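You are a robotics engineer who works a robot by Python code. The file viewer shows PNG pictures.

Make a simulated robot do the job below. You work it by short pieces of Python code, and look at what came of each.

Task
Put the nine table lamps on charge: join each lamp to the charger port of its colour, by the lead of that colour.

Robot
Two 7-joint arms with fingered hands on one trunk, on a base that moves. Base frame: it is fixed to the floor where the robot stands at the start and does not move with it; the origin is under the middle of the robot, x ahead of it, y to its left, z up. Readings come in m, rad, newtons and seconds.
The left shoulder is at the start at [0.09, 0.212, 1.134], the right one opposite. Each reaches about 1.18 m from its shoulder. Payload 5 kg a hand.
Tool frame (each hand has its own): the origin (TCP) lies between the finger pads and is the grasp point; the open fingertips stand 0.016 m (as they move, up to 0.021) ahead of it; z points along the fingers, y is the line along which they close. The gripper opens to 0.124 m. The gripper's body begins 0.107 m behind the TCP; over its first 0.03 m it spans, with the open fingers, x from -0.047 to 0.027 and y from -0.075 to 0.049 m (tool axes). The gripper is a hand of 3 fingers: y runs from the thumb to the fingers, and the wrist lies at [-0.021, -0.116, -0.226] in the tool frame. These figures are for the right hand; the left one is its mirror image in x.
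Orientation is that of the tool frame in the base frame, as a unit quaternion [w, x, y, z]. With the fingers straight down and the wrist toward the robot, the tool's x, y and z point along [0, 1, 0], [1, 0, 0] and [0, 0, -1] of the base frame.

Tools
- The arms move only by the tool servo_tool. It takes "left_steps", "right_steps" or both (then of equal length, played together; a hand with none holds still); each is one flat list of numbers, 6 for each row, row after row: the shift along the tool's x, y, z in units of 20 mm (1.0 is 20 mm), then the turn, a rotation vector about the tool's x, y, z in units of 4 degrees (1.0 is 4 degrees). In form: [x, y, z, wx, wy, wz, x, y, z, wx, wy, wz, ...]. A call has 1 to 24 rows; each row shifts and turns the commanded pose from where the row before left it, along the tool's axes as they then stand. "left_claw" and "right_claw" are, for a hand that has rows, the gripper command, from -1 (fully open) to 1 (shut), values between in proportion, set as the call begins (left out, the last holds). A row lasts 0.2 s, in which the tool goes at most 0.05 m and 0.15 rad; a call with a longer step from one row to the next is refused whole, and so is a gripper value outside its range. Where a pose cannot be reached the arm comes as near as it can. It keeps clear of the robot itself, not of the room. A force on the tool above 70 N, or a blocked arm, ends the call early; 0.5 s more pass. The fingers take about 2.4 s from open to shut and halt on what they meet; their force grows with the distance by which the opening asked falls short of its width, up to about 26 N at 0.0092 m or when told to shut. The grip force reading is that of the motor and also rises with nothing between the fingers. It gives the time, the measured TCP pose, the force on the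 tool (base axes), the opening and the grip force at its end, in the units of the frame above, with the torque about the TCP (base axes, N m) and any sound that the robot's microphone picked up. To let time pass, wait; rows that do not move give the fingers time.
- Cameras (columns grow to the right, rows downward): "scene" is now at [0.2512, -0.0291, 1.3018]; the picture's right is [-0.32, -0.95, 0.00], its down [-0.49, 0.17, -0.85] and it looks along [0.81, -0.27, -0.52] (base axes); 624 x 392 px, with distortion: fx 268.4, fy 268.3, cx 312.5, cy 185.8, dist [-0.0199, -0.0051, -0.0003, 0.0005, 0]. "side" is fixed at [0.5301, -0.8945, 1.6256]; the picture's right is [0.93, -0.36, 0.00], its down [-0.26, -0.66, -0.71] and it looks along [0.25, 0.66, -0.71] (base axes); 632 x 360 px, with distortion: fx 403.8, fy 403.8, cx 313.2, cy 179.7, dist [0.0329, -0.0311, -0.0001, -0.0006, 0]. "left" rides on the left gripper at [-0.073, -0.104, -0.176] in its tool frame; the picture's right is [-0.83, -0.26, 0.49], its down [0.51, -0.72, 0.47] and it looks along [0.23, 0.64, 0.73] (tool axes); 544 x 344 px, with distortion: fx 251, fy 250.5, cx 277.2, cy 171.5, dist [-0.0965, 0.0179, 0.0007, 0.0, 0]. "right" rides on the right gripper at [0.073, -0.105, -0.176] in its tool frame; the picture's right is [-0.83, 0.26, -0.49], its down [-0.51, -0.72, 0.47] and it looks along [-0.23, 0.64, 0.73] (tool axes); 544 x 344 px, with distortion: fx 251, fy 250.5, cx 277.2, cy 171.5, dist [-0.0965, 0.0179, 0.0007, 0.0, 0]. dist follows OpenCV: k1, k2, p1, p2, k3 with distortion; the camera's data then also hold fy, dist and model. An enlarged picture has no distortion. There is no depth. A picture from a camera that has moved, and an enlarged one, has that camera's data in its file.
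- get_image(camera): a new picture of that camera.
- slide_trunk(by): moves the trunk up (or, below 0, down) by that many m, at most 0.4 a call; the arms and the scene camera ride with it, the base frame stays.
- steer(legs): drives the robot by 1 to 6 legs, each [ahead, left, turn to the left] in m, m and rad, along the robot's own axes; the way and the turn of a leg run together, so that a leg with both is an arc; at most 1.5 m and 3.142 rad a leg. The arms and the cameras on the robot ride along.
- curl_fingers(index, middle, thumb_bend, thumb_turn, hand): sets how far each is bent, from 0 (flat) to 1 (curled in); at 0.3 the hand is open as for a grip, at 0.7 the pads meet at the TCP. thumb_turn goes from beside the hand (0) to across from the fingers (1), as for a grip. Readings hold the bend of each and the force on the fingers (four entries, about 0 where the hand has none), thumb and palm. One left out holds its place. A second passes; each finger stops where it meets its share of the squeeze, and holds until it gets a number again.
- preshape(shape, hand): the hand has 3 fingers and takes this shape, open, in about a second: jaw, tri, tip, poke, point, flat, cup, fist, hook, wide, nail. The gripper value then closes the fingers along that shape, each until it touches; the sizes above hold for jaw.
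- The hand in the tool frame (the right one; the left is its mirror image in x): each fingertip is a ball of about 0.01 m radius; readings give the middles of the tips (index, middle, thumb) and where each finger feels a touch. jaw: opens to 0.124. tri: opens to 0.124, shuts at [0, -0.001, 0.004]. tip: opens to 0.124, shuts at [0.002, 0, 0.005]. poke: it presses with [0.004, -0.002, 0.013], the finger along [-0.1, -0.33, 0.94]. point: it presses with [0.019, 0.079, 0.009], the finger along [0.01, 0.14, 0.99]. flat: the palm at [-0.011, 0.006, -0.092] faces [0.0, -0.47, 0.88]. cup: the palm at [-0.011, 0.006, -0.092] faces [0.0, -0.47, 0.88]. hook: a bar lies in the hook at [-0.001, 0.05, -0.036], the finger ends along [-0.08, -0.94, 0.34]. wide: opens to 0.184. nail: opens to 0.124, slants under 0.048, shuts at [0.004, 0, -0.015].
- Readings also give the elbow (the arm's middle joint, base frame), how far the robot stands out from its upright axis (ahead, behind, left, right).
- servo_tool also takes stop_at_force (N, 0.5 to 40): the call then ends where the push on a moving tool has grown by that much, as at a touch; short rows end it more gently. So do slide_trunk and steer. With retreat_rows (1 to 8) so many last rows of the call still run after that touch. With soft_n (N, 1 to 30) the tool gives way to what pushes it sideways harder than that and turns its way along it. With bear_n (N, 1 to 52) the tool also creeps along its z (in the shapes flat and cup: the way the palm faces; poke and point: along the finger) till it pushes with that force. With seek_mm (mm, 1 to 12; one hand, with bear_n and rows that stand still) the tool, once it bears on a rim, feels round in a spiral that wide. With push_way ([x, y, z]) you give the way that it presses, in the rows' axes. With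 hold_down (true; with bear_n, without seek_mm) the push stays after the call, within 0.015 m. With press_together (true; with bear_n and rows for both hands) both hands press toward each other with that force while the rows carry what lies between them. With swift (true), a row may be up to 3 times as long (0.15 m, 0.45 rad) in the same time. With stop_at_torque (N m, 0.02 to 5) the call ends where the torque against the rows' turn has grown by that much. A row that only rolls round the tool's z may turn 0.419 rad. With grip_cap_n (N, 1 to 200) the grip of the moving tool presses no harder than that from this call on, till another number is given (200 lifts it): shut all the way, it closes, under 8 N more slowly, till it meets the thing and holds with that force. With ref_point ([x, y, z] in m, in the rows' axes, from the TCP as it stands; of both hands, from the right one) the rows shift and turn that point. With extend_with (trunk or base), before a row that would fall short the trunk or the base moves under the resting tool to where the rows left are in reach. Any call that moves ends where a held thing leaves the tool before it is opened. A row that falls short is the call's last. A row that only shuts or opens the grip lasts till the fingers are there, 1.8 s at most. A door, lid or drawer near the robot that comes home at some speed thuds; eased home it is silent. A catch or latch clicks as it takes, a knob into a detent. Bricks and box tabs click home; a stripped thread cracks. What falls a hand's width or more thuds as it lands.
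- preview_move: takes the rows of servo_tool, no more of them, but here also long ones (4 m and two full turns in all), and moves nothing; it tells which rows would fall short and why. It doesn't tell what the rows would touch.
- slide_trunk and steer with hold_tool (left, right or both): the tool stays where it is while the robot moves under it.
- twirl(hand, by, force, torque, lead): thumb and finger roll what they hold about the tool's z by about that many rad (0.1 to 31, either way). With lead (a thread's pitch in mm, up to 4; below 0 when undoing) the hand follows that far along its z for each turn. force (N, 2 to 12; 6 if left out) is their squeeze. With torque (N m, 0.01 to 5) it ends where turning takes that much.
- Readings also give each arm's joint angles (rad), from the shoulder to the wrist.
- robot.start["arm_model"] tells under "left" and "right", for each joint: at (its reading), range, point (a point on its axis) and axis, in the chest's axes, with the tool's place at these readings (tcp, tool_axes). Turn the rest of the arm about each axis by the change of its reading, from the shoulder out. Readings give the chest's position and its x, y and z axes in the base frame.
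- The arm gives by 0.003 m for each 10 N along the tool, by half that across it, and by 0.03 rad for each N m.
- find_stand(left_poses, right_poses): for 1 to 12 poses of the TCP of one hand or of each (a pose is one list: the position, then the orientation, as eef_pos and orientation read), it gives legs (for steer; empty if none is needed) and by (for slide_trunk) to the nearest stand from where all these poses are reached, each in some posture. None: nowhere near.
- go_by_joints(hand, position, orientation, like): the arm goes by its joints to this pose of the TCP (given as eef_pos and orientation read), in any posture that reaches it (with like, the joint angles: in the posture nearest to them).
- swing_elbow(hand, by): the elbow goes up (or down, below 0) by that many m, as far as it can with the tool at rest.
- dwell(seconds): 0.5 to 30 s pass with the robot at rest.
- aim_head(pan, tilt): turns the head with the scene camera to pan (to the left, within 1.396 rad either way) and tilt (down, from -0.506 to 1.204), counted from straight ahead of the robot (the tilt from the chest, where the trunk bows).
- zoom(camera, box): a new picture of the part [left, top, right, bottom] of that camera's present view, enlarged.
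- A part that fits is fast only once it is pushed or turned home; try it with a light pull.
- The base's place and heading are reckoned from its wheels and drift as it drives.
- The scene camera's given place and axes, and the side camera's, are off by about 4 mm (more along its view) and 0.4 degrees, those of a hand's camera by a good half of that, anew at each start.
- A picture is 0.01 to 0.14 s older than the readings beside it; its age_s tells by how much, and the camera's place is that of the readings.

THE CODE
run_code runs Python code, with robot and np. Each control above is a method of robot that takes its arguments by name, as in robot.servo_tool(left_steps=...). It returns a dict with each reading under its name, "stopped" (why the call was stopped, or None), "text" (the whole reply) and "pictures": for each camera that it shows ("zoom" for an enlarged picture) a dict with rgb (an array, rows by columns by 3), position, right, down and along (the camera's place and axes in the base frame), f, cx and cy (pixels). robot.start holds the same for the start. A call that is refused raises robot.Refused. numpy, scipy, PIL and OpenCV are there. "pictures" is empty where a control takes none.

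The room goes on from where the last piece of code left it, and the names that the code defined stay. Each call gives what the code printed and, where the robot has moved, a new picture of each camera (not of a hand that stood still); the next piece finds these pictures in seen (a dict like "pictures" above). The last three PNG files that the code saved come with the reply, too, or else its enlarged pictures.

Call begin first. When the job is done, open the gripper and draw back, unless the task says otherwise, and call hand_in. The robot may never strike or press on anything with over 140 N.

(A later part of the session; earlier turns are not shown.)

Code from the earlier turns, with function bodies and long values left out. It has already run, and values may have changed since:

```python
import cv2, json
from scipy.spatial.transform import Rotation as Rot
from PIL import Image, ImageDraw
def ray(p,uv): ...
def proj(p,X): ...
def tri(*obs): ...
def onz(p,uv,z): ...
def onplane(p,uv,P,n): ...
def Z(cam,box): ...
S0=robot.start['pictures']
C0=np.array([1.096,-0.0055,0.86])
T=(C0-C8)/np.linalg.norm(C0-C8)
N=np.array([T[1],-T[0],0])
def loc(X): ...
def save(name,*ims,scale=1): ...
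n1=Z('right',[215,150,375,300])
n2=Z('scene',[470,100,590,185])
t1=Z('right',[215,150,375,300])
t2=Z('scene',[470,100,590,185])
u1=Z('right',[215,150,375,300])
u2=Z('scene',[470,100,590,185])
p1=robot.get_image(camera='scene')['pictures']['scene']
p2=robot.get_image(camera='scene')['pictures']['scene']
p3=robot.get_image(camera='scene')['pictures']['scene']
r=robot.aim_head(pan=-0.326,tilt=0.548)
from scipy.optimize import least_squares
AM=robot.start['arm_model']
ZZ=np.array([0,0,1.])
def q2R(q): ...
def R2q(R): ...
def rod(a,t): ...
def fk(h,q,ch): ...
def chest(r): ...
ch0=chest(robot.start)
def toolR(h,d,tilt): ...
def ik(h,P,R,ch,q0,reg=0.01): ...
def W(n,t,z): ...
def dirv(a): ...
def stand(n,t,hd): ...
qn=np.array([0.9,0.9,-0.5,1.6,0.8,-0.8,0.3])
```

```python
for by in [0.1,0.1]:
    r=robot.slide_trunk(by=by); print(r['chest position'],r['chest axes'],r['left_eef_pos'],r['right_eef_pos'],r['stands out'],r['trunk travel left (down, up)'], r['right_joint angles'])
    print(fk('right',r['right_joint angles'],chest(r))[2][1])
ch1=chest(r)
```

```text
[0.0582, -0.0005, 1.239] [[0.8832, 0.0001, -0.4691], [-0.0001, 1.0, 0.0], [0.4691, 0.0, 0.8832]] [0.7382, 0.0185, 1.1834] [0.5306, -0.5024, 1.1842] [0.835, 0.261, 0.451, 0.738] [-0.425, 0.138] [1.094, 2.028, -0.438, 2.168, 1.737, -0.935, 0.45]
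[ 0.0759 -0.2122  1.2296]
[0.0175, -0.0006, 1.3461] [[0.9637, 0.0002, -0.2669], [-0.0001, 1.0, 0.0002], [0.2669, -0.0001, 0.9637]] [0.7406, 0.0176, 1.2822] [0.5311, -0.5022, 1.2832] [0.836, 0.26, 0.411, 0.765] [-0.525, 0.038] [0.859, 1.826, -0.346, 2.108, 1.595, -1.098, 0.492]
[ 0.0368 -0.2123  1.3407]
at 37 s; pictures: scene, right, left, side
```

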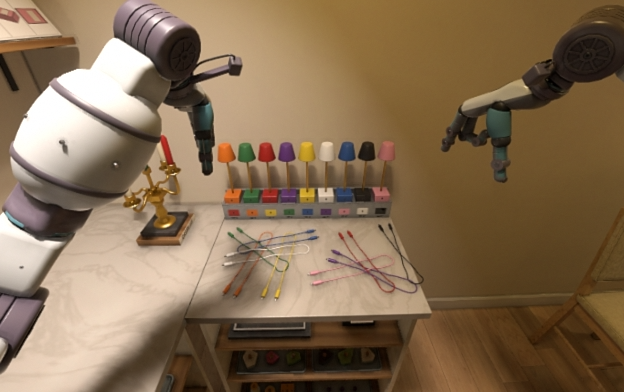

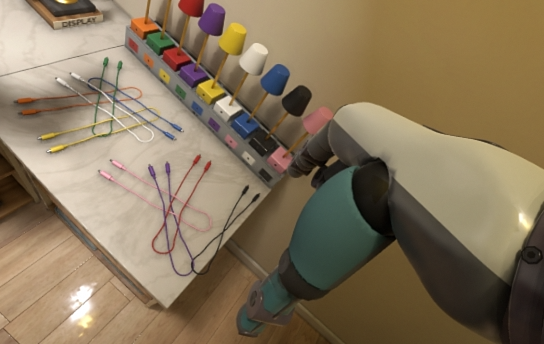

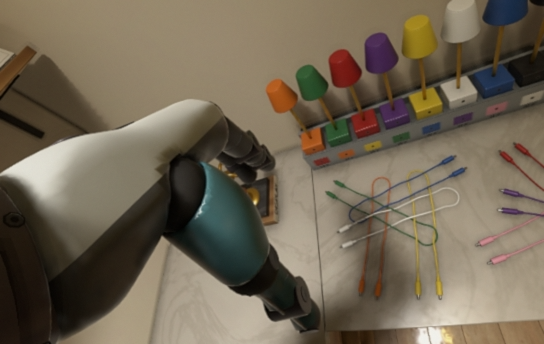

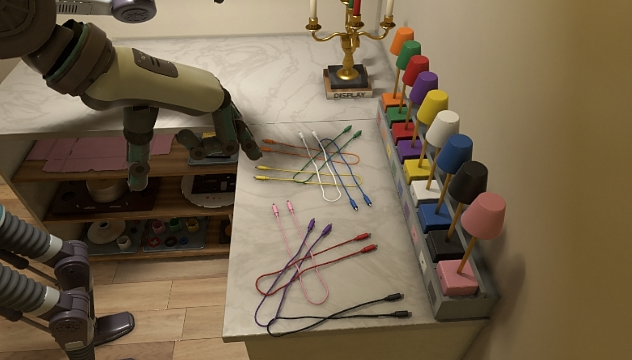

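```python
def stand(n,t,hd,c=ch1):
    R=rod(ZZ,np.radians(hd)+np.arctan2(N[1],N[0]));b=W(n,t,0);return b+R@c[0],R@c[1]
def margin(h,q):
    rg=np.array(AM[h]['range']);return np.minimum(q-rg[:,0],rg[:,1]-q)
def ikbest(h,P,R,ch,seeds=None,elb=1.2):
    rg=np.array(AM[h]['range']);lo=rg[:,0]+0.02;hi=rg[:,1]-0.02
    if seeds is None: seeds=[[1.0,0.9,-1.2,1.4,0.6,-1.0,1.5],[1.0,1.2,-1.0,1.6,1.2,-0.9,0.0],[1.2,0.5,-1.4,1.2,0.5,-1.3,2.3]]
    best=None
    for q0 in seeds:
        def f(q):
            p,Rr,pts=fk(h,q,ch);m=margin(h,q)
            return np.r_[(p-P)*100,Rot.from_matrix(R.T@Rr).as_rotvec()*20,np.maximum(0,0.6-m)*0.6,max(0,elb-pts[3][2])*1.5,0.02*(q-q0)]
        s=least_squares(f,np.clip(q0,lo+1e-3,hi-1e-3),bounds=(lo,hi),max_nfev=80)
        if best is None or s.cost<best[0]:
            e=f(s.x);best=(s.cost,s.x,np.linalg.norm(e[:3])/100,np.linalg.norm(e[3:6])/20)
    return best[1:]
for st in [(-0.80,-0.32,0),(-0.80,-0.32,20),(-0.78,-0.32,35)]:
    ch=stand(*st);print(st)
    for t in [0,-0.15,-0.3,-0.6]:
        h='right'
        q,e1,e2=ikbest(h,W(-0.014,t,0.86),toolR(h,N,35),ch,seeds=[[1.2,0.5,-1.4,1.2,0.5,-1.3,2.3]]);print(h,t,q.round(2),round(e1,4),round(e2,3),loc(fk(h,q,ch)[2][3]),margin(h,q).min().round(2))
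```

```text
(-0.8, -0.32, 0)
right 0 [ 1.37 -0.38 -1.57  0.75  0.39 -1.68  2.93] 0.0224 0.141 [-0.3803 -0.3208  1.1437] 0.02
right -0.15 [ 1.16 -0.19 -1.21  1.01 -0.05 -1.88  2.72] 0.0 0.0 [-0.3942 -0.41    1.0595] 0.12
right -0.3 [ 1.16  0.14 -1.26  1.36  0.06 -1.92  2.72] 0.0001 0.0 [-0.3855 -0.566   1.0469] 0.09
right -0.6 [ 1.15  0.69 -1.26  1.65  0.21 -1.69  2.69] 0.0 0.0 [-0.4542 -0.8094  1.1002] 0.32
(-0.8, -0.32, 20)
right 0 [ 1.1  -0.25 -0.68  0.8  -0.49 -1.86  2.65] 0.0001 0.0 [-0.4066 -0.2524  1.0518] 0.15
right -0.15 [ 0.89  0.02 -0.66  1.3  -0.49 -1.97  2.48] 0.0001 0.0 [-0.4122 -0.3935  0.9685] 0.04
right -0.3 [ 1.19  0.57 -1.3   1.6   0.33 -1.99  2.98] 0.0012 0.011 [-0.2946 -0.605   1.0918] 0.02
right -0.6 [ 0.65  0.99 -0.72  1.84  0.16 -1.74  2.7 ] 0.0 0.0 [-0.4376 -0.8257  1.0889] 0.26
(-0.78, -0.32, 35)
right 0 [ 0.87 -0.28 -0.06  1.15 -1.07 -1.8   2.37] 0.0001 0.0 [-0.4685 -0.1988  0.9807] 0.12
right -0.15 [ 1.04  0.61 -1.08  1.61  0.27 -1.99  2.98] 0.0164 0.154 [-0.241  -0.5048  1.0591] 0.02
right -0.3 [ 0.86  0.86 -0.95  1.83  0.27 -1.99  2.98] 0.0089 0.096 [-0.2655 -0.6378  1.0734] 0.02
right -0.6 [-0.04  0.99  0.01  2.    0.11 -1.76  2.69] 0.0 0.001 [-0.4362 -0.828   1.0815] 0.25
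at 37 s; pictures: none, as the robot has not moved
```

```python
def toolR(h,d,tilt,roll=0):
    d=np.array(d,float);d[2]=0;d/=np.linalg.norm(d);t=np.radians(tilt)
    z=np.sin(t)*d-np.cos(t)*ZZ;x=np.cos(t)*d+np.sin(t)*ZZ
    if h=='left':x=-x
    R=np.stack([x,np.cross(z,x),z],1)
    return rod(d,np.radians(roll)*(1 if h=='right' else -1))@R
print(loc(W(0,0,0)+toolR('right',N,35,20)@[-0.021,-0.116,-0.226]))
sA=Z('side',[240,115,400,215]); sB=Z('side',[235,190,435,345])
PL={'or1':(sA,(110,90),(147,95)),'or2':(sA,(97,118),(135,124)),'ye1':(sA,(84,187),(126,191)),'ye2':(sA,(78,224),(121,226)),
'wh1':(sA,(243,59),(254,83)),'wh2':(sA,(290,57),(301,76)),'gr1':(sA,(430,38),(406,55)),'gr2':(sA,(465,56),(441,73)),'bl1':(sA,(449,345),(429,307)),'bl2':(sA,(500,331),(479,293)),
'pi1':(sB,(173,31),(180,54)),'pi2':(sB,(207,24),(214,46)),'pu1':(sB,(268,64),(259,88)),'pu2':(sB,(309,78),(293,98)),'re1':(sB,(400,102),(370,110)),'re2':(sB,(415,129),(385,137)),'bk1':(sB,(476,242),(441,249)),'bk2':(sB,(494,284),(456,287))}
P0={}
for k,(p,a_,b_) in PL.items():
    A=loc(onz(p,a_,0.830));B=loc(onz(p,b_,0.830));d=A-B;ang=np.degrees(np.arctan2(d[1],d[0]));P0[k]=(B+d/np.linalg.norm(d)*0.012,ang);print(k,P0[k][0],round(ang),round(np.linalg.norm(d),4))
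ch=stand(-0.82,-0.32,0)
for t in [-0.225,-0.3,-0.6]:
  for roll in [15,25]:
    h='right'
    q,e1,e2=ikbest(h,W(-0.014,t,0.86),toolR(h,N,32,roll),ch,seeds=[[1.2,0.5,-1.4,1.2,0.5,-1.3,2.3]]);print(h,t,roll,q.round(2),round(e1,4),round(e2,3),loc(fk(h,q,ch)[2][3]),margin(h,q).min().round(2))
for k in ['or1','ye1','wh1','gr1','bl1','pi1','pu1','re1','bk1']:
    c_,ang=P0[k]
    for h in ['right','left']:
        q,e1,e2=ikbest(h,W(c_[0],c_[1],0.836),toolR(h,dirv(ang),32),ch);print(k,h,q.round(2),round(e1,4),round(e2,3),loc(fk(h,q,ch)[2][3]),margin(h,q).min().round(2))
```

```text
[-0.1468  0.0498  0.2023]
or1 [-0.3475 -0.0499  0.83  ] 164 0.033
or2 [-0.3574 -0.0869  0.83  ] 163 0.0335
ye1 [-0.3642 -0.1694  0.83  ] 168 0.0344
ye2 [-0.3677 -0.2097  0.83  ] 172 0.0338
wh1 [-0.2464 -0.0315  0.83  ] 103 0.0348
wh2 [-0.2056 -0.0249  0.83  ] 106 0.0282
gr1 [-0.0987 -0.0052  0.83  ] 43 0.0335
gr2 [-0.0713 -0.0325  0.83  ] 42 0.0331
bl1 [-0.1246 -0.3234  0.83  ] -76 0.0386
bl2 [-0.0856 -0.3121  0.83  ] -76 0.0392
pi1 [-0.3289 -0.3295  0.83  ] 103 0.0355
pi2 [-0.2908 -0.3204  0.83  ] 102 0.0343
pu1 [-0.2378 -0.3833  0.83  ] 70 0.0346
pu2 [-0.1994 -0.4009  0.83  ] 53 0.0324
re1 [-0.1158 -0.4287  0.83  ] 14 0.0342
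re2 [-0.1054 -0.4638  0.83  ] 13 0.0334
bk1 [-0.0731 -0.5929  0.83  ] 8 0.0344
bk2 [-0.0669 -0.6324  0.83  ] 1 0.0349
right -0.225 15 [ 1.19  0.07 -1.2   1.27  0.24 -1.76  2.8 ] 0.0 0.0 [-0.3941 -0.5306  1.0601] 0.21
right -0.225 25 [ 1.13  0.11 -1.09  1.35  0.27 -1.67  2.8 ] 0.0 0.0 [-0.4105 -0.5542  1.0394] 0.2
right -0.3 15 [ 1.18  0.21 -1.2   1.4   0.28 -1.75  2.78] 0.0 0.0 [-0.401 -0.601  1.059] 0.22
right -0.3 25 [ 1.13  0.26 -1.11  1.46  0.34 -1.65  2.8 ] 0.0 0.0 [-0.4174 -0.6246  1.0444] 0.2
right -0.6 15 [ 1.16  0.73 -1.18  1.61  0.45 -1.51  2.67] 0.0 0.0 [-0.481  -0.8271  1.1128] 0.33
right -0.6 25 [ 1.1   0.77 -1.07  1.62  0.56 -1.4   2.65] 0.0 0.0 [-0.5014 -0.841   1.1052] 0.35
or1 right [ 1.56  0.2  -1.92  1.54  2.02 -0.51 -0.18] 0.0 0.0 [-0.3293 -0.5936  1.1981] 0.6
or1 left [ 1.39  0.95 -1.63  1.59  2.1  -1.41 -1.19] 0.0 0.0 [-0.5084  0.2599  1.2043] 0.6
ye1 right [ 1.54  0.43 -1.9   1.7   2.03 -0.6  -0.33] 0.0 0.0 [-0.3572 -0.7007  1.1982] 0.66
ye1 left [ 1.43  0.84 -1.71  1.7   2.11 -1.21 -0.99] 0.0 0.0 [-0.4678  0.2234  1.1984] 0.75
wh1 right [ 1.56  0.2  -1.97  1.72  0.32 -0.75  2.15] 0.0 0.0 [-0.3303 -0.5967  1.1963] 0.59
wh1 left [ 1.73  0.54 -2.13  1.38  1.94 -1.7  -1.95] 0.0 0.0 [-0.3622  0.1109  1.2735] 0.3
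gr1 right [ 1.36 -0.13 -1.69  1.23  0.3  -1.49  2.57] 0.0 0.0 [-0.3687 -0.4359  1.1193] 0.27
gr1 left [ 0.73 -0.36  0.3   1.43 -1.29 -1.65  2.15] 0.0 0.0 [-0.5505 -0.2689  0.953 ] 0.04
bl1 right [ 1.61 -0.14 -2.1   0.72  1.8  -1.9  -2.34] 0.0001 0.001 [-0.3296 -0.4364  1.2174] 0.1
bl1 left [ 1.5   0.67 -1.87  1.84  0.24 -0.84  2.25] 0.0 0.0 [-0.4116  0.1596  1.1995] 0.68
pi1 right [ 1.43  0.9  -1.93  2.17  0.13 -0.63  1.94] 0.0 0.0 [-0.4909 -0.8851  1.1983] 0.35
pi1 left [ 1.67  0.12 -2.07  1.38  2.12 -1.6  -1.58] 0.0 0.0 [-0.3143 -0.0807  1.2438] 0.4
pu1 right [ 1.44  0.85 -1.92  2.13  0.05 -1.04  2.41] 0.0 0.0 [-0.4744 -0.8695  1.1955] 0.39
pu1 left [ 1.67 -0.13 -2.12  1.12  1.88 -1.82 -2.07] 0.0 0.001 [-0.3227 -0.2012  1.2434] 0.19
re1 right [ 1.18  0.56 -1.46  1.8   0.21 -1.78  2.73] 0.0 0.001 [-0.4443 -0.7542  1.0837] 0.23
re1 left [ 0.73 -0.36 -0.59  1.21 -0.87 -1.94  2.43] 0.0 0.0 [-0.5626 -0.2972  0.9587] 0.04
bk1 right [ 1.15  0.76 -1.35  1.75  0.24 -1.61  2.65] 0.0 0.0 [-0.4934 -0.8378  1.1108] 0.35
bk1 left [ 1.3  -0.38 -1.49  0.73  0.36 -1.83  2.98] 0.0118 0.076 [-0.4126 -0.3202  1.1215] 0.02
at 39 s; pictures: 060_zoom.png, 061_zoom.png
```

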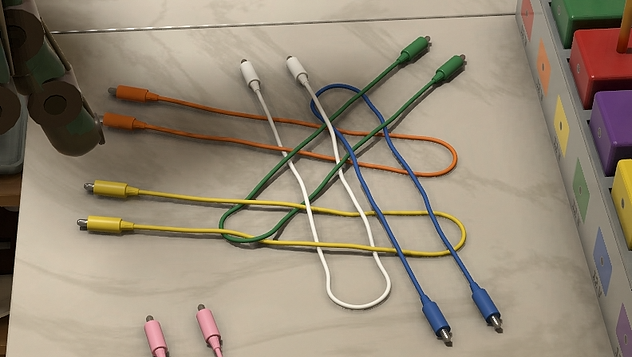

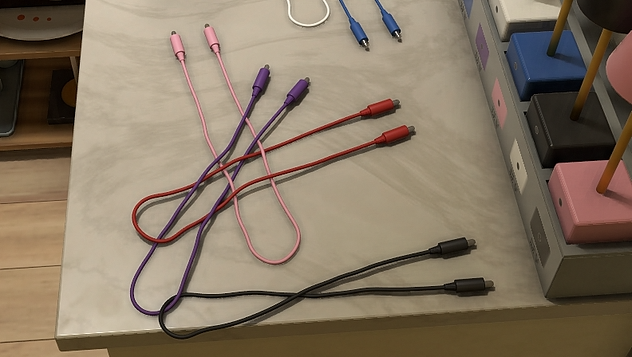

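```python
ST={'r':r}
def upd(r):
    if 'right_eef_pos' in r: ST['r']=r
    return r
def now(): return upd(robot.dwell(seconds=0.5))
def pose(h):
    r=ST['r'];return np.array(r[h+'_eef_pos']),q2R(r[h+'_orientation'])
def rows_for(P,R,poses):
    out=[]
    for P1,R1 in poses:
        out.append(np.r_[R.T@(P1-P)/0.02,Rot.from_matrix(R.T@R1).as_rotvec()/np.radians(4)]);P,R=P1,R1
    return out
def interp(P,R,P1,R1,dp=0.025,dr=0.10):
    w=Rot.from_matrix(R.T@R1).as_rotvec()
    n=int(max(1,np.ceil(np.linalg.norm(P1-P)/dp),np.ceil(np.linalg.norm(w)/dr)))
    return [(P+(P1-P)*k/n,R@Rot.from_rotvec(w*k/n).as_matrix()) for k in range(1,n+1)]
def servo(h,rows,claw=None,**kw):
    a={h+'_steps':[float(x) for x in np.ravel(rows)]}
    if claw is not None:a[h+'_claw']=float(claw)
    a.update(kw);return upd(robot.servo_tool(**a))
def path(h,wps,dp=0.025,dr=0.10,preview=False,**kw):
    P,R=pose(h);poses=[];p,q=P,R
    for P1,R1 in wps:
        if R1 is None:R1=q
        poses+=interp(p,q,np.array(P1,float),R1,dp,dr);p,q=np.array(P1,float),R1
    if preview:
        rows=rows_for(P,R,poses[::max(1,int(np.ceil(len(poses)/23)))][:23]+[poses[-1]])
        return robot.preview_move(**{h+'_steps':[float(x) for x in np.ravel(rows)]})['text']
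    rows=rows_for(P,R,poses)
    for i in range(0,len(rows),24):
        r=servo(h,rows[i:i+24],**kw)
        if r['stopped']: print('STOPPED:',r['stopped']);return r
    Pn,Rn=pose(h);e=np.linalg.norm(Pn-p);er=np.linalg.norm(Rot.from_matrix(Rn.T@q).as_rotvec())
    if e>0.004 or er>0.03: print('MISS',h,round(e,4),round(er,3),[l for l in r['text'].split('\n') if 'short' in l or 'reach' in l])
    return r
def goto(h,P,R=None,**kw): return path(h,[(P,R)],**kw)
def st(h):
    r=ST['r'];P,R=pose(h)
    print(h,'tcp',loc(P),'q',np.round(r[h+'_joint angles'],2),'elb',loc(r[h+'_elbow']).round(2),'F',r[h+'_wrist_force'],'open',r[h+'_opening'],'ff',r[h+'_finger_force'],'chest z',r['chest position'][2])
now()
upd(robot.preshape(shape='tip',hand='left'))
X=np.array([1.,0,0]);Y=np.array([0,1.,0])
wl=[([0.50,0.30,1.20],toolR('left',-Y,15))]; wr=[([0.50,-0.36,1.20],toolR('right',Y,15))]
print(path('left',wl,preview=True));print(path('right',wr,preview=True))
path('left',wl);st('left');path('right',wr);st('right');print(ST['r']['stands out'])
```

```text
every row is in reach
left fingertips at the last pose, as now bent (base frame): [[0.568, 0.297, 1.195], [0.497, 0.326, 1.249], [0.429, 0.298, 1.198]]
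every row is in reach
right fingertips at the last pose, as now bent (base frame): [[0.57, -0.359, 1.199], [0.494, -0.388, 1.252], [0.427, -0.36, 1.2]]
left tcp [-0.6589  0.1139  1.1999] q [ 1.    1.54 -0.52  2.42  1.35 -1.14  1.02] elb [-1.18  0.36  1.34] F [0.1, 0.0, 0.5] open 0.1187 ff 0.0 chest z 1.3461
right tcp [-0.4658 -0.5149  1.2013] q [ 0.86  1.79 -0.5   2.35  1.5  -0.88  0.86] elb [-0.83 -0.97  1.43] F [-0.3, 0.5, 0.4] open 0.117 ff 0.1 chest z 1.3461
[0.582, 0.26, 0.772, 0.772]
at 48 s; pictures: scene, right, left, side
```

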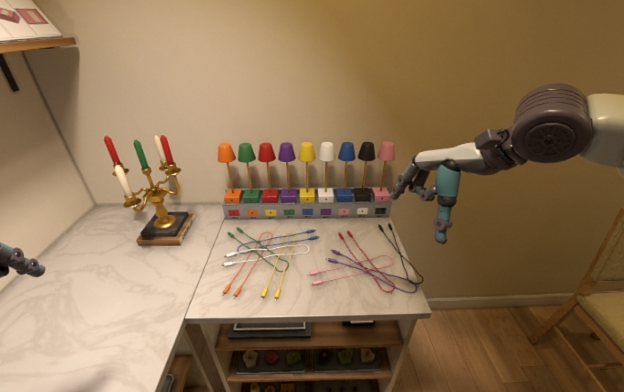

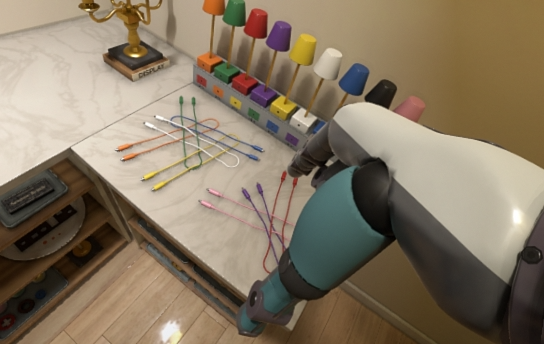

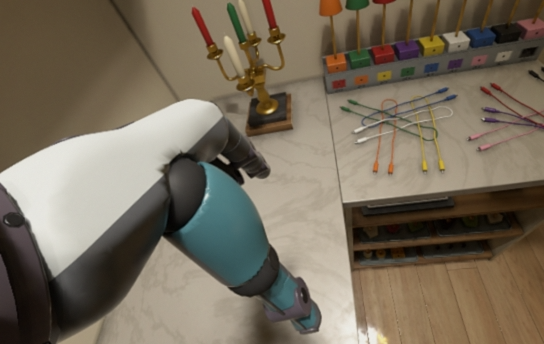

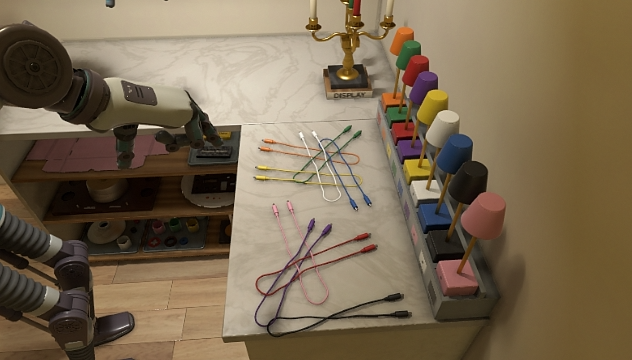

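```python
sc=seen['scene'];lf=seen['left']
for n,p,q in [('red far-left candle',(106,137),(193,8)),('white front',(117,165),(226,37)),('green',(136,140),(230,3))]:
    X_,e=tri((sc,p),(lf,q));print(n,loc(X_),e)
print('wall corner',loc(onz(sc,(95,205),0.823)),loc(onz(sc,(0,290),0.823)))
for uv in [(75,40),(0,42)]:
    for t in [0.4,0.45,0.5]: print(uv,loc(onplane(sc,uv,W(0,t,0),T)))
r=upd(robot.steer(legs=[[0,0,-0.298]]));print(r['robot x, y, heading'],r['stopped']);st('left');st('right')
robot.aim_head(pan=0.9,tilt=0.2);p2=robot.get_image(camera='scene')['pictures']['scene'];save('a',p2['rgb'])
upd(robot.aim_head(pan=0,tilt=0.75));
```

```text
red far-left candle [-0.0631  0.3439  1.221 ] [2.0, 2.0]
white front [-0.1798  0.2536  1.1753] [1.2, 1.2]
green [-0.0654  0.2483  1.2083] [0.1, 0.1]
wall corner [0.1243 0.6712 0.823 ] [-0.3413  0.6794  0.823 ]
(75, 40) [0.0393 0.4    1.4929]
(75, 40) [0.1053 0.45   1.4904]
(75, 40) [0.1714 0.5    1.488 ]
(0, 42) [-0.1994  0.4     1.5053]
(0, 42) [-0.1504  0.45    1.5038]
(0, 42) [-0.1014  0.5     1.5022]
[0.0013, 0.0004, -0.293] None
left tcp [-0.5514 -0.017   1.1997] q [ 1.    1.54 -0.52  2.42  1.35 -1.14  1.02] elb [-0.97  0.37  1.34] F [-0.2, -0.2, 0.4] open 0.1187 ff 0.0 chest z 1.346
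right tcp [-0.5467 -0.6739  1.2022] q [ 0.86  1.79 -0.5   2.35  1.5  -0.87  0.86] elb [-1.03 -1.    1.43] F [-0.2, -1.1, -0.6] open 0.117 ff 0.0 chest z 1.346
at 55 s; pictures: scene, right, left, side, a.png
```

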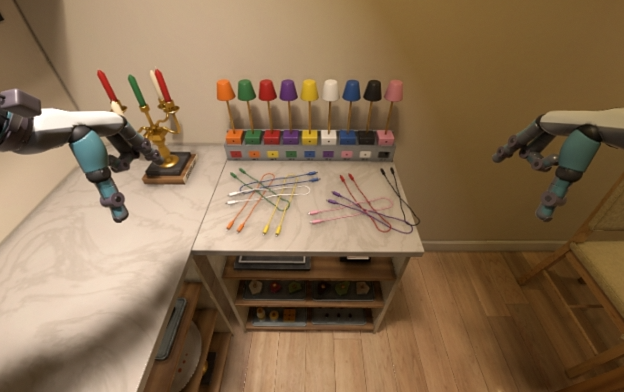

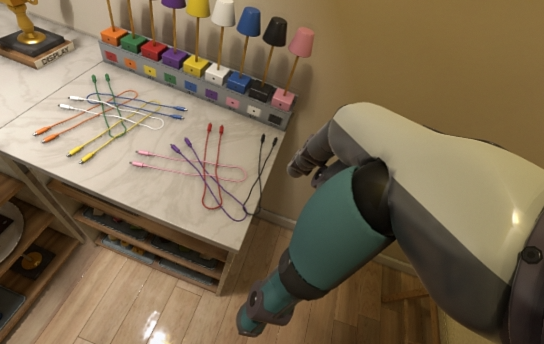

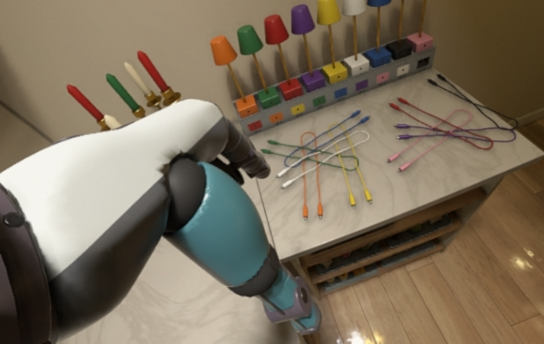

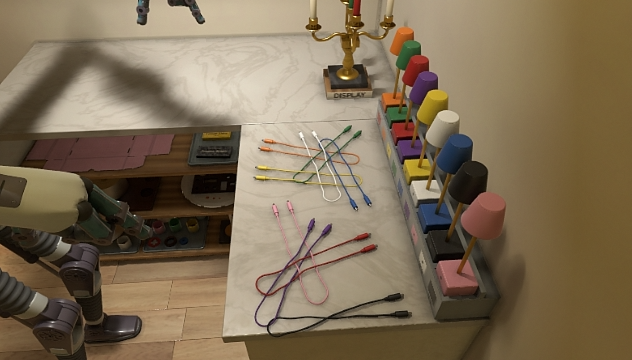

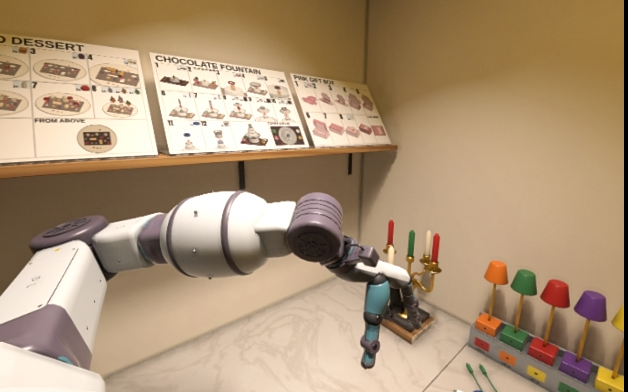

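```python
r=upd(robot.steer(legs=[[0.22,0,0]]));print(r['robot x, y, heading'],r['stopped']);st('left');st('right')
r=upd(robot.aim_head(pan=0,tilt=0.62));print(loc(np.r_[r['robot x, y, heading'][:2],0]))
```

```text
[0.2114, -0.0623, -0.287] None
left tcp [-0.3305 -0.0122  1.1996] q [ 1.    1.54 -0.52  2.42  1.35 -1.14  1.02] elb [-0.76  0.37  1.34] F [-0.3, 1.1, 0.3] open 0.1187 ff 0.1 chest z 1.3456
right tcp [-0.3237 -0.6716  1.2023] q [ 0.86  1.79 -0.5   2.35  1.5  -0.88  0.86] elb [-0.81 -1.    1.43] F [-0.4, 0.4, -0.5] open 0.117 ff 0.0 chest z 1.3456
[-0.8282 -0.3162  0.    ]
at 60 s; pictures: scene, right, left, side
```

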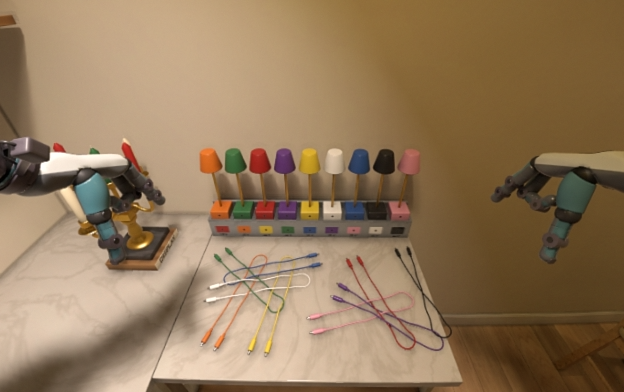

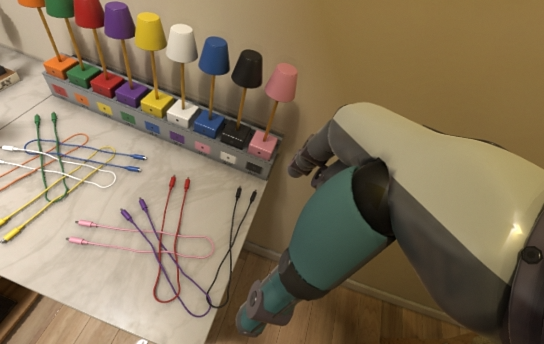

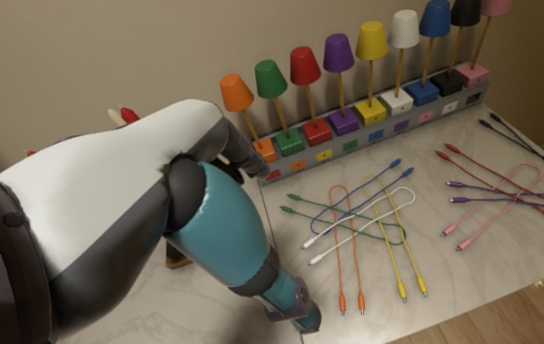

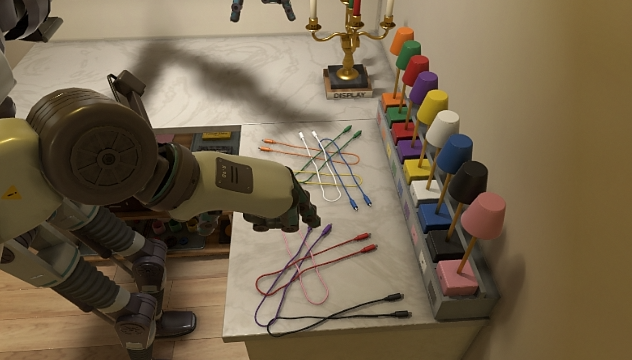

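```python
def ZX(cam,Xw,k=6,base=None):
    p=base if base is not None else robot.get_image(camera=cam)['pictures'][cam]
    H,Wd=p['rgb'].shape[:2];u,v=proj(p,Xw);w=Wd/k;h=H/k
    l=min(max(u-w/2,0),Wd-w);t=min(max(v-h/2,0),H-h)
    return Z(cam,[l,t,l+w,t+h])
wr=[(W(-0.17,-0.53,0.96),toolR('right',dirv(60),25))]
print(path('right',wr,preview=True));path('right',wr);st('right')
p=robot.get_image(camera='right')['pictures']['right']
a=ZX('right',W(0,-0.453,0.89),4,p);b=ZX('right',W(-0.11,-0.445,0.83),6,p);c=ZX('right',W(-0.28,-0.48,0.83),2.5,p)
```

```text
every row is in reach
right fingertips at the last pose, as now bent (base frame): [[0.826, -0.512, 0.957], [0.747, -0.481, 1.005], [0.728, -0.407, 0.959]]
right tcp [-0.1703 -0.5303  0.959 ] q [ 0.74  0.93 -0.7   2.16  0.43 -1.31  1.6 ] elb [-0.62 -0.9   1.08] F [-0.6, 0.1, 1.3] open 0.117 ff 0.1 chest z 1.3456
at 66 s; pictures: scene, right, side, 080_zoom.png, 081_zoom.png, 082_zoom.png
```

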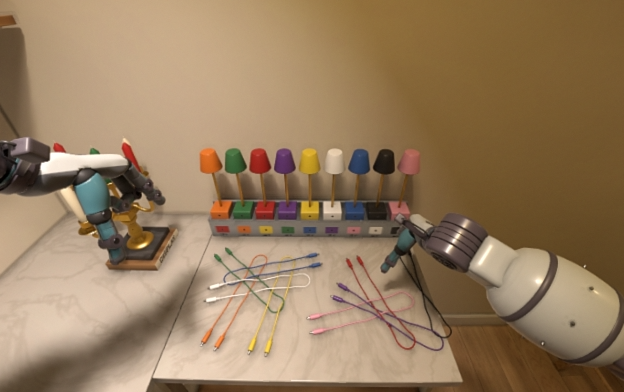

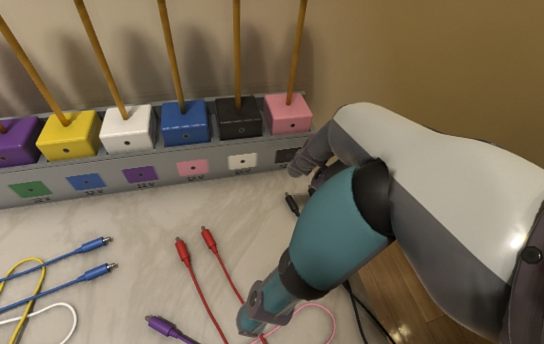

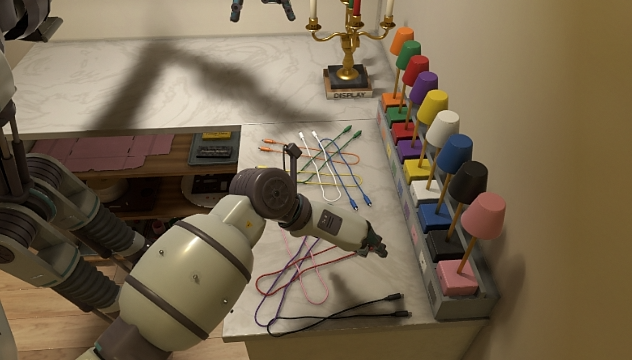

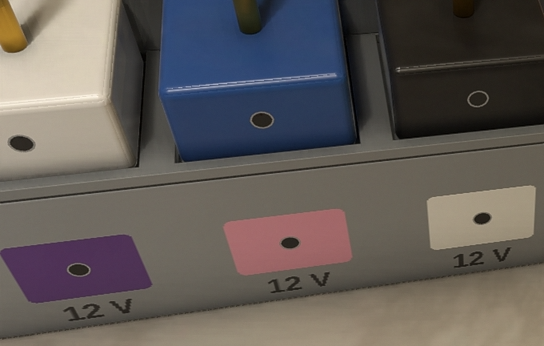

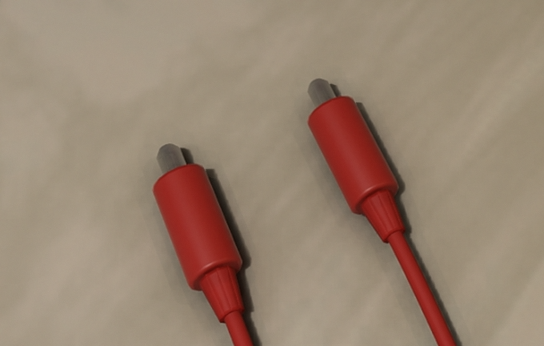

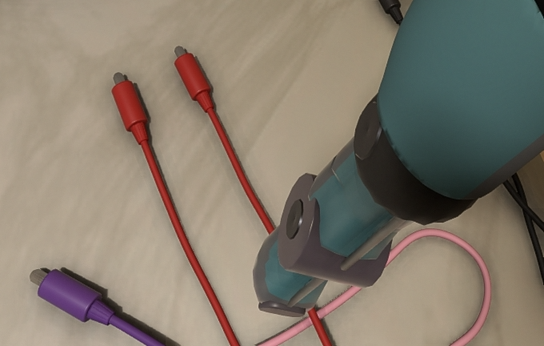

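```python
PITCH=0.0755
LAMP=['orange','green','red','purple','yellow','white','blue','black','pink']
CHG=['red','orange','yellow','green','blue','purple','pink','white','black']
PORT={}
for i in range(9):
    PORT['C%d'%i]=W(0,-PITCH*i,0.860);PORT['L%d'%i]=W(0.006,-PITCH*i,0.918)
def rect(p,O,ex,ey,w,h,res):
    # image centred on O, columns along ex, rows along ey
    xs=(np.arange(w)-(w-1)/2)*res;ys=(np.arange(h)-(h-1)/2)*res
    G=O+xs[None,:,None]*ex+ys[:,None,None]*ey
    uv=proj(p,G.reshape(-1,3)).reshape(h,w,2).astype(np.float32)
    return cv2.remap(np.ascontiguousarray(p['rgb']),uv[...,0],uv[...,1],cv2.INTER_CUBIC,borderMode=cv2.BORDER_CONSTANT)
RES=0.0002
yy,xx=np.mgrid[-25:26,-25:26];rr=np.hypot(xx,yy)*RES
def mk(r1,r2):
    a=(rr<r1).astype(float);b=((rr>=r1)&(rr<r2)).astype(float);return (b/b.sum()-a/a.sum()).astype(np.float32)
TPL=mk(0.0029,0.0037)
def findport(p,X,rad=0.012):
    n=int(rad/RES)+26;im=rect(p,X,-T,-ZZ,2*n+1,2*n+1,RES)
    g=im.astype(np.float32).min(2)*0.5+im.astype(np.float32).mean(2)*0.5
    c=cv2.filter2D(np.log(g+25),-1,TPL)[26:-26,26:-26]
    j,i=np.unravel_index(np.argmax(c),c.shape);di=dj=0
    if 0<i<c.shape[1]-1 and 0<j<c.shape[0]-1:
        di=0.5*(c[j,i-1]-c[j,i+1])/(c[j,i-1]-2*c[j,i]+c[j,i+1]);dj=0.5*(c[j-1,i]-c[j+1,i])/(c[j-1,i]-2*c[j,i]+c[j+1,i])
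    Xf=X-T*(i+di+26-n)*RES-ZZ*(j+dj+26-n)*RES
    vis=im.copy();cv2.circle(vis,(int(i+26),int(j+26)),24,(0,255,0),1)
    return Xf,float(c[j,i]),vis
OBS=[]
def survey(cam,keys=None,rad=0.012,tag=None,store=True):
    base=robot.get_image(camera=cam)['pictures'][cam];H,Wd=base['rgb'].shape[:2];out=[];vs=[]
    for k in (keys or sorted(PORT)):
        if (PORT[k]-base['position'])@base['along']<0.05: continue
        u,v=proj(base,PORT[k])
        if not(12<u<Wd-12 and 12<v<H-12):continue
        p=ZX(cam,PORT[k],6,base);Xf,s,vis=findport(p,PORT[k],rad)
        o=dict(cam=cam,key=k,p={a:b for a,b in p.items() if a!='rgb'},uv=proj(p,Xf),s=s,d=loc(Xf)-loc(PORT[k]),tag=tag)
        out.append(o);vis=cv2.resize(vis,(110,110),interpolation=cv2.INTER_AREA);cv2.putText(vis,k+' %.2f'%s,(2,12),0,0.42,(0,255,255),1);vs.append(vis)
    if store: OBS.extend(out)
    return out,vs
def sheet(name,rowsv):
    w=max(len(v) for v in rowsv)
    Image.fromarray(np.concatenate([np.concatenate(list(v)+[np.zeros_like(v[0])]*(w-len(v)),1) for v in rowsv if len(v)],0)).save(name+'.png')
allv=[]
for cam in ['right','left','scene']:
    o,vs=survey(cam,tag=0);allv+=[vs[:9],vs[9:]]
    print(cam,[(x['key'],round(x['s'],2),(x['d'][1:]*1000).round(1).tolist()) for x in o])
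sheet('a',[v for v in allv if v])
```

```text
right [('C3', 0.47, [6.8, -7.7]), ('C4', 0.5, [5.2, -7.5]), ('C5', 0.52, [3.9, -7.4]), ('C6', 0.48, [2.7, -7.3]), ('C7', 0.48, [1.7, -7.3]), ('C8', 0.49, [0.6, -7.1]), ('L4', 0.42, [5.1, -5.9]), ('L5', 0.45, [3.9, -5.6]), ('L6', 0.52, [2.6, -5.7]), ('L7', 0.5, [1.5, -5.6]), ('L8', 0.66, [0.4, -5.5])]
left [('C0', 0.51, [5.4, -2.2]), ('C1', 0.48, [5.1, -1.9]), ('C2', 0.46, [4.8, -1.8]), ('C3', 0.48, [4.4, -1.8]), ('C4', 0.52, [4.3, -1.5]), ('C5', 0.48, [4.1, -1.5]), ('C6', 0.54, [3.8, -1.4]), ('C7', 0.57, [3.6, -1.2]), ('C8', 0.41, [3.4, -1.1]), ('L0', 0.25, [4.8, -1.1]), ('L1', 0.52, [5.2, -1.1]), ('L2', 0.54, [4.7, -1.1]), ('L3', 0.53, [4.6, -0.9]), ('L4', 0.49, [4.2, -1.0]), ('L5', 0.6, [4.0, -0.6]), ('L6', 0.53, [3.8, -0.6]), ('L7', 0.51, [3.6, -0.5]), ('L8', 0.79, [3.4, -0.4])]
scene [('C0', 0.54, [5.4, -0.0]), ('C1', 0.54, [5.3, 0.2]), ('C2', 0.49, [5.2, 0.2]), ('C3', 0.51, [5.2, 0.7]), ('C4', 0.6, [5.1, 0.9]), ('C5', 0.56, [5.2, 1.2]), ('C6', 0.6, [5.3, 1.2]), ('C7', 0.65, [5.5, 1.3]), ('C8', 0.25, [8.4, -12.0]), ('L0', 0.48, [5.3, 0.6]), ('L1', 0.55, [5.2, 0.8]), ('L2', 0.54, [5.2, 1.2]), ('L3', 0.58, [5.1, 1.5]), ('L4', 0.62, [5.1, 1.4]), ('L5', 0.63, [5.2, 1.6]), ('L6', 0.63, [5.4, 1.8]), ('L7', 0.53, [5.5, 2.1]), ('L8', 0.32, [-0.5, -6.3])]
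at 69 s; pictures: a.png
```

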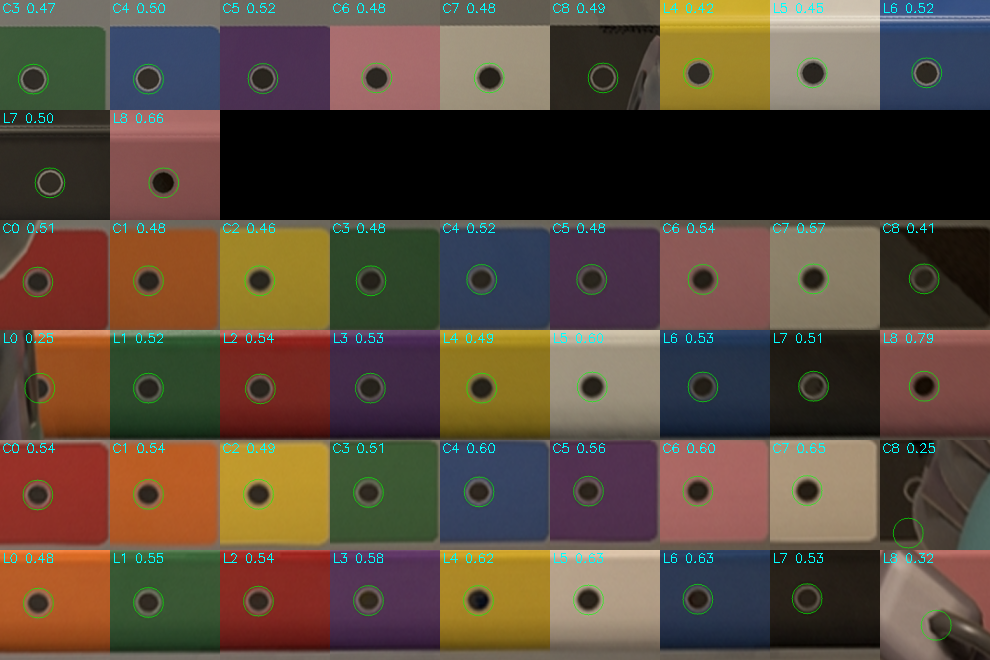

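```python
OBS[:]=[o for o in OBS if o['s']>0.38]
def clear(h):
    r=ST['r'];p,R,pts=fk(h,r[h+'_joint angles'],chest(r));out={}
    segs=[(pts[2],pts[3],0.07),(pts[3],pts[4],0.07),(pts[4],pts[5],0.07),(pts[5],pts[6],0.05),(p+R@[0.073*(1 if h=='right' else -1),-0.105,-0.176],)*2+(0.03,)]
    tab=lam=can=9
    for a,b,rad in segs:
        for s in np.linspace(0,1,6):
            n,t,z=loc(a+(b-a)*s)
            tab=min(tab,z-0.823-rad)
            lam=min(lam,np.linalg.norm([max(0,-n),max(0,t-0.05,-0.65-t),max(0,z-1.145)])-rad)
            can=min(can,np.linalg.norm([max(0,np.hypot(n+0.065,t-0.25)-0.13),max(0,z-1.23)])-rad)
    return dict(table=round(tab,3),lamps=round(lam,3),candles=round(can,3))
def PR(h,n,t,z,yaw,tilt=32,roll=0): return (W(n,t,z),toolR(h,dirv(yaw),tilt,roll))
r=upd(robot.swing_elbow(hand='right',by=0.1));st('right')
for i,ps in enumerate([(-0.12,-0.52,0.95,25,32,0),(-0.09,-0.45,0.93,0,32,20),(-0.22,-0.35,0.98,60,50,0),(-0.20,-0.30,0.98,95,30,0),(-0.13,-0.30,0.95,100,10,0)]):
    w=[PR('right',*ps)];t=path('right',w,preview=True)
    if not t.startswith('every'): print(t);continue
    r=path('right',w);now();st('right');print(clear('right'))
    o,vs=survey('right',tag=i+1,store=False);OBS.extend([x for x in o if x['s']>0.38])
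    print([(x['key'],round(x['s'],2),(x['d'][1:]*1000).round(1).tolist()) for x in o])
    if r['stopped']:break
save('a',robot.get_image(camera='right')['pictures']['right']['rgb'])
```

```text
right tcp [-0.1705 -0.5302  0.9589] q [ 1.13  1.08 -1.19  2.16  0.47 -1.19  1.86] elb [-0.58 -0.93  1.19] F [0.1, -0.2, 0.0] open 0.117 ff 0.0 chest z 1.3455
right tcp [-0.1199 -0.5191  0.9525] q [ 1.09  0.82 -1.14  2.05  0.24 -1.67  2.36] elb [-0.52 -0.85  1.11] F [0.1, 0.7, 0.6] open 0.117 ff 0.0 chest z 1.3456
{'table': np.float64(0.215), 'lamps': np.float64(0.162), 'candles': np.float64(0.54)}
[('C5', 0.46, [5.7, -7.5]), ('C6', 0.42, [4.4, -7.3]), ('C7', 0.44, [2.2, -7.0]), ('C8', 0.42, [2.0, -6.9]), ('L5', 0.46, [5.1, -5.6]), ('L6', 0.49, [4.3, -5.4]), ('L7', 0.49, [3.2, -5.3]), ('L8', 0.76, [2.1, -5.2])]
right tcp [-0.0912 -0.4486  0.9285] q [ 1.04  0.57 -0.98  1.86  0.37 -1.83  2.72] elb [-0.48 -0.76  1.06] F [0.1, 0.1, 0.4] open 0.117 ff 0.2 chest z 1.3459
{'table': np.float64(0.161), 'lamps': np.float64(0.092), 'candles': np.float64(0.472)}
[('C5', 0.35, [6.8, -6.5]), ('C6', 0.33, [6.0, -5.9]), ('C7', 0.35, [6.3, -6.0]), ('C8', 0.29, [5.3, -4.7]), ('L5', 0.41, [6.9, -5.2]), ('L6', 0.45, [5.8, -4.8]), ('L7', 0.46, [5.4, -4.3]), ('L8', 0.73, [5.3, -3.8])]
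right tcp [-0.2181 -0.3509  0.9804] q [ 0.98  0.88 -1.23  2.28  0.01 -1.14  2.32] elb [-0.56 -0.88  1.1 ] F [0.0, 0.2, 0.6] open 0.117 ff 0.0 chest z 1.3456
{'table': np.float64(0.195), 'lamps': np.float64(0.316), 'candles': np.float64(0.531)}
[('C0', 0.51, [9.7, -7.1]), ('C1', 0.51, [8.4, -6.9]), ('C2', 0.46, [7.4, -6.7]), ('C3', 0.54, [6.2, -6.4]), ('C4', 0.55, [5.3, -6.3]), ('C5', 0.58, [4.6, -6.0]), ('C6', 0.11, [-8.6, -12.0]), ('C7', 0.0, [-9.1, 11.2]), ('C8', 0.59, [5.8, 8.4]), ('L0', 0.48, [9.5, -5.6]), ('L1', 0.53, [8.3, -5.4]), ('L2', 0.52, [7.2, -5.4]), ('L3', 0.54, [6.2, -5.1]), ('L4', 0.67, [5.3, -5.1]), ('L5', 0.52, [4.7, -4.8]), ('L6', 0.64, [4.1, -4.6]), ('L7', 0.29, [6.6, 2.2]), ('L8', 0.92, [3.0, -4.5])]
right tcp [-0.2017 -0.3006  0.9789] q [ 1.38  0.83 -1.44  2.1   0.66 -0.91  1.56] elb [-0.47 -0.85  1.19] F [0.9, 0.5, -0.4] open 0.117 ff 0.0 chest z 1.346
{'table': np.float64(0.253), 'lamps': np.float64(0.223), 'candles': np.float64(0.472)}
[('C0', 0.49, [6.1, -6.6]), ('C1', 0.5, [5.1, -6.4]), ('C2', 0.47, [4.4, -6.2]), ('C3', 0.54, [3.7, -5.9]), ('C4', 0.43, [-12.0, -7.2]), ('C5', 0.15, [12.0, 4.6]), ('C6', 0.12, [11.4, -6.8]), ('C7', 0.0, [7.6, -11.4]), ('C8', 0.0, [-12.0, -8.2]), ('L0', 0.49, [5.9, -5.3]), ('L1', 0.52, [5.1, -5.1]), ('L2', 0.67, [4.4, -5.0]), ('L3', 0.66, [3.5, -4.6]), ('L4', 0.1, [10.6, 8.8]), ('L5', 0.0, [10.0, -8.8]), ('L6', 0.0, [10.9, -7.6]), ('L7', 0.0, [7.0, -11.7]), ('L8', 0.42, [-12.0, 11.8])]
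right tcp [-0.1298 -0.3001  0.9519] q [ 1.54  0.65 -1.56  1.88  0.73 -1.08  1.31] elb [-0.4  -0.78  1.22] F [-0.1, -0.1, -0.4] open 0.117 ff 0.0 chest z 1.3458
{'table': np.float64(0.255), 'lamps': np.float64(0.151), 'candles': np.float64(0.395)}
[('C0', 0.47, [3.7, -5.9]), ('C1', 0.49, [3.0, -5.6]), ('C2', 0.47, [2.0, -5.4]), ('C3', 0.51, [1.3, -5.1]), ('C4', 0.58, [0.5, -4.5]), ('C5', 0.0, [-8.7, -3.3]), ('C6', 0.34, [1.2, 5.1]), ('C7', 0.07, [11.4, -8.8]), ('C8', 0.02, [-12.0, 10.2]), ('L0', 0.47, [3.8, -4.6]), ('L1', 0.57, [2.9, -4.3]), ('L2', 0.52, [2.2, -4.1]), ('L3', 0.53, [1.3, -3.6]), ('L4', 0.21, [5.8, -3.2]), ('L5', 0.32, [5.0, -11.6]), ('L6', 0.03, [6.4, -12.0]), ('L7', 0.12, [6.1, 11.8]), ('L8', 0.13, [-10.8, -3.0])]
at 89 s; pictures: scene, right, side, a.png
```

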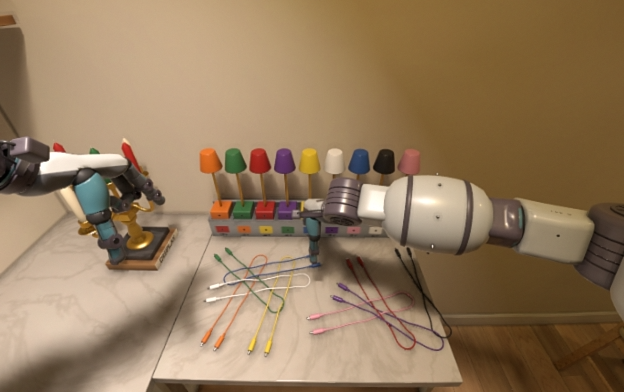

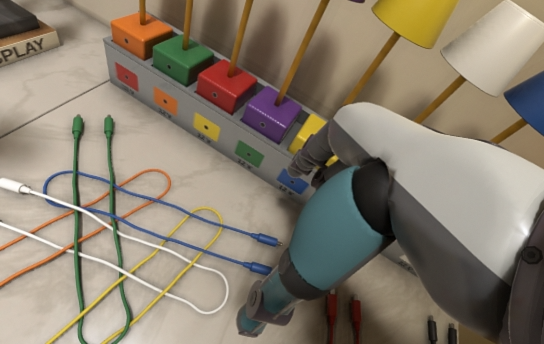

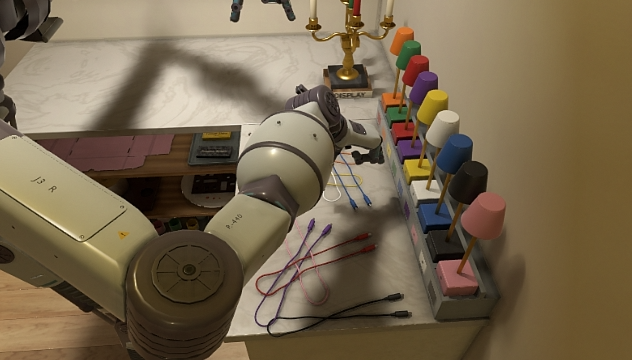

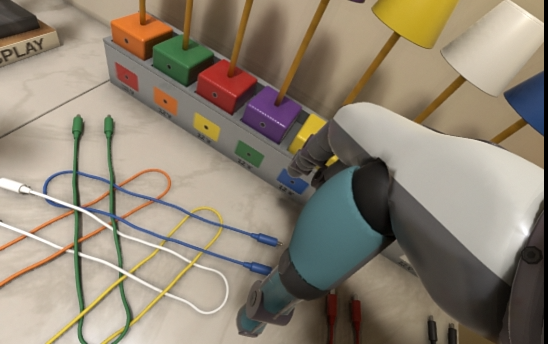

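```python
a=Z('right',[35,160,165,260]);b=Z('right',[130,195,240,320]);c=Z('right',[45,250,165,344])
path('right',[PR('right',-0.30,-0.62,0.97,100,10)]);now();st('right')
d=ZX('right',W(-0.27,-0.47,0.825),3);e=ZX('right',W(-0.33,-0.58,0.825),3)
save('a',a['rgb'],b['rgb'],c['rgb']);save('b',d['rgb'],e['rgb'])
```

```text
right tcp [-0.2989 -0.6211  0.9682] q [ 1.44  1.47 -1.56  2.28  0.86 -0.74  0.98] elb [-0.71 -1.    1.31] F [0.1, -0.4, -0.3] open 0.117 ff 0.0 chest z 1.3466
at 95 s; pictures: scene, right, side, a.png, b.png
```

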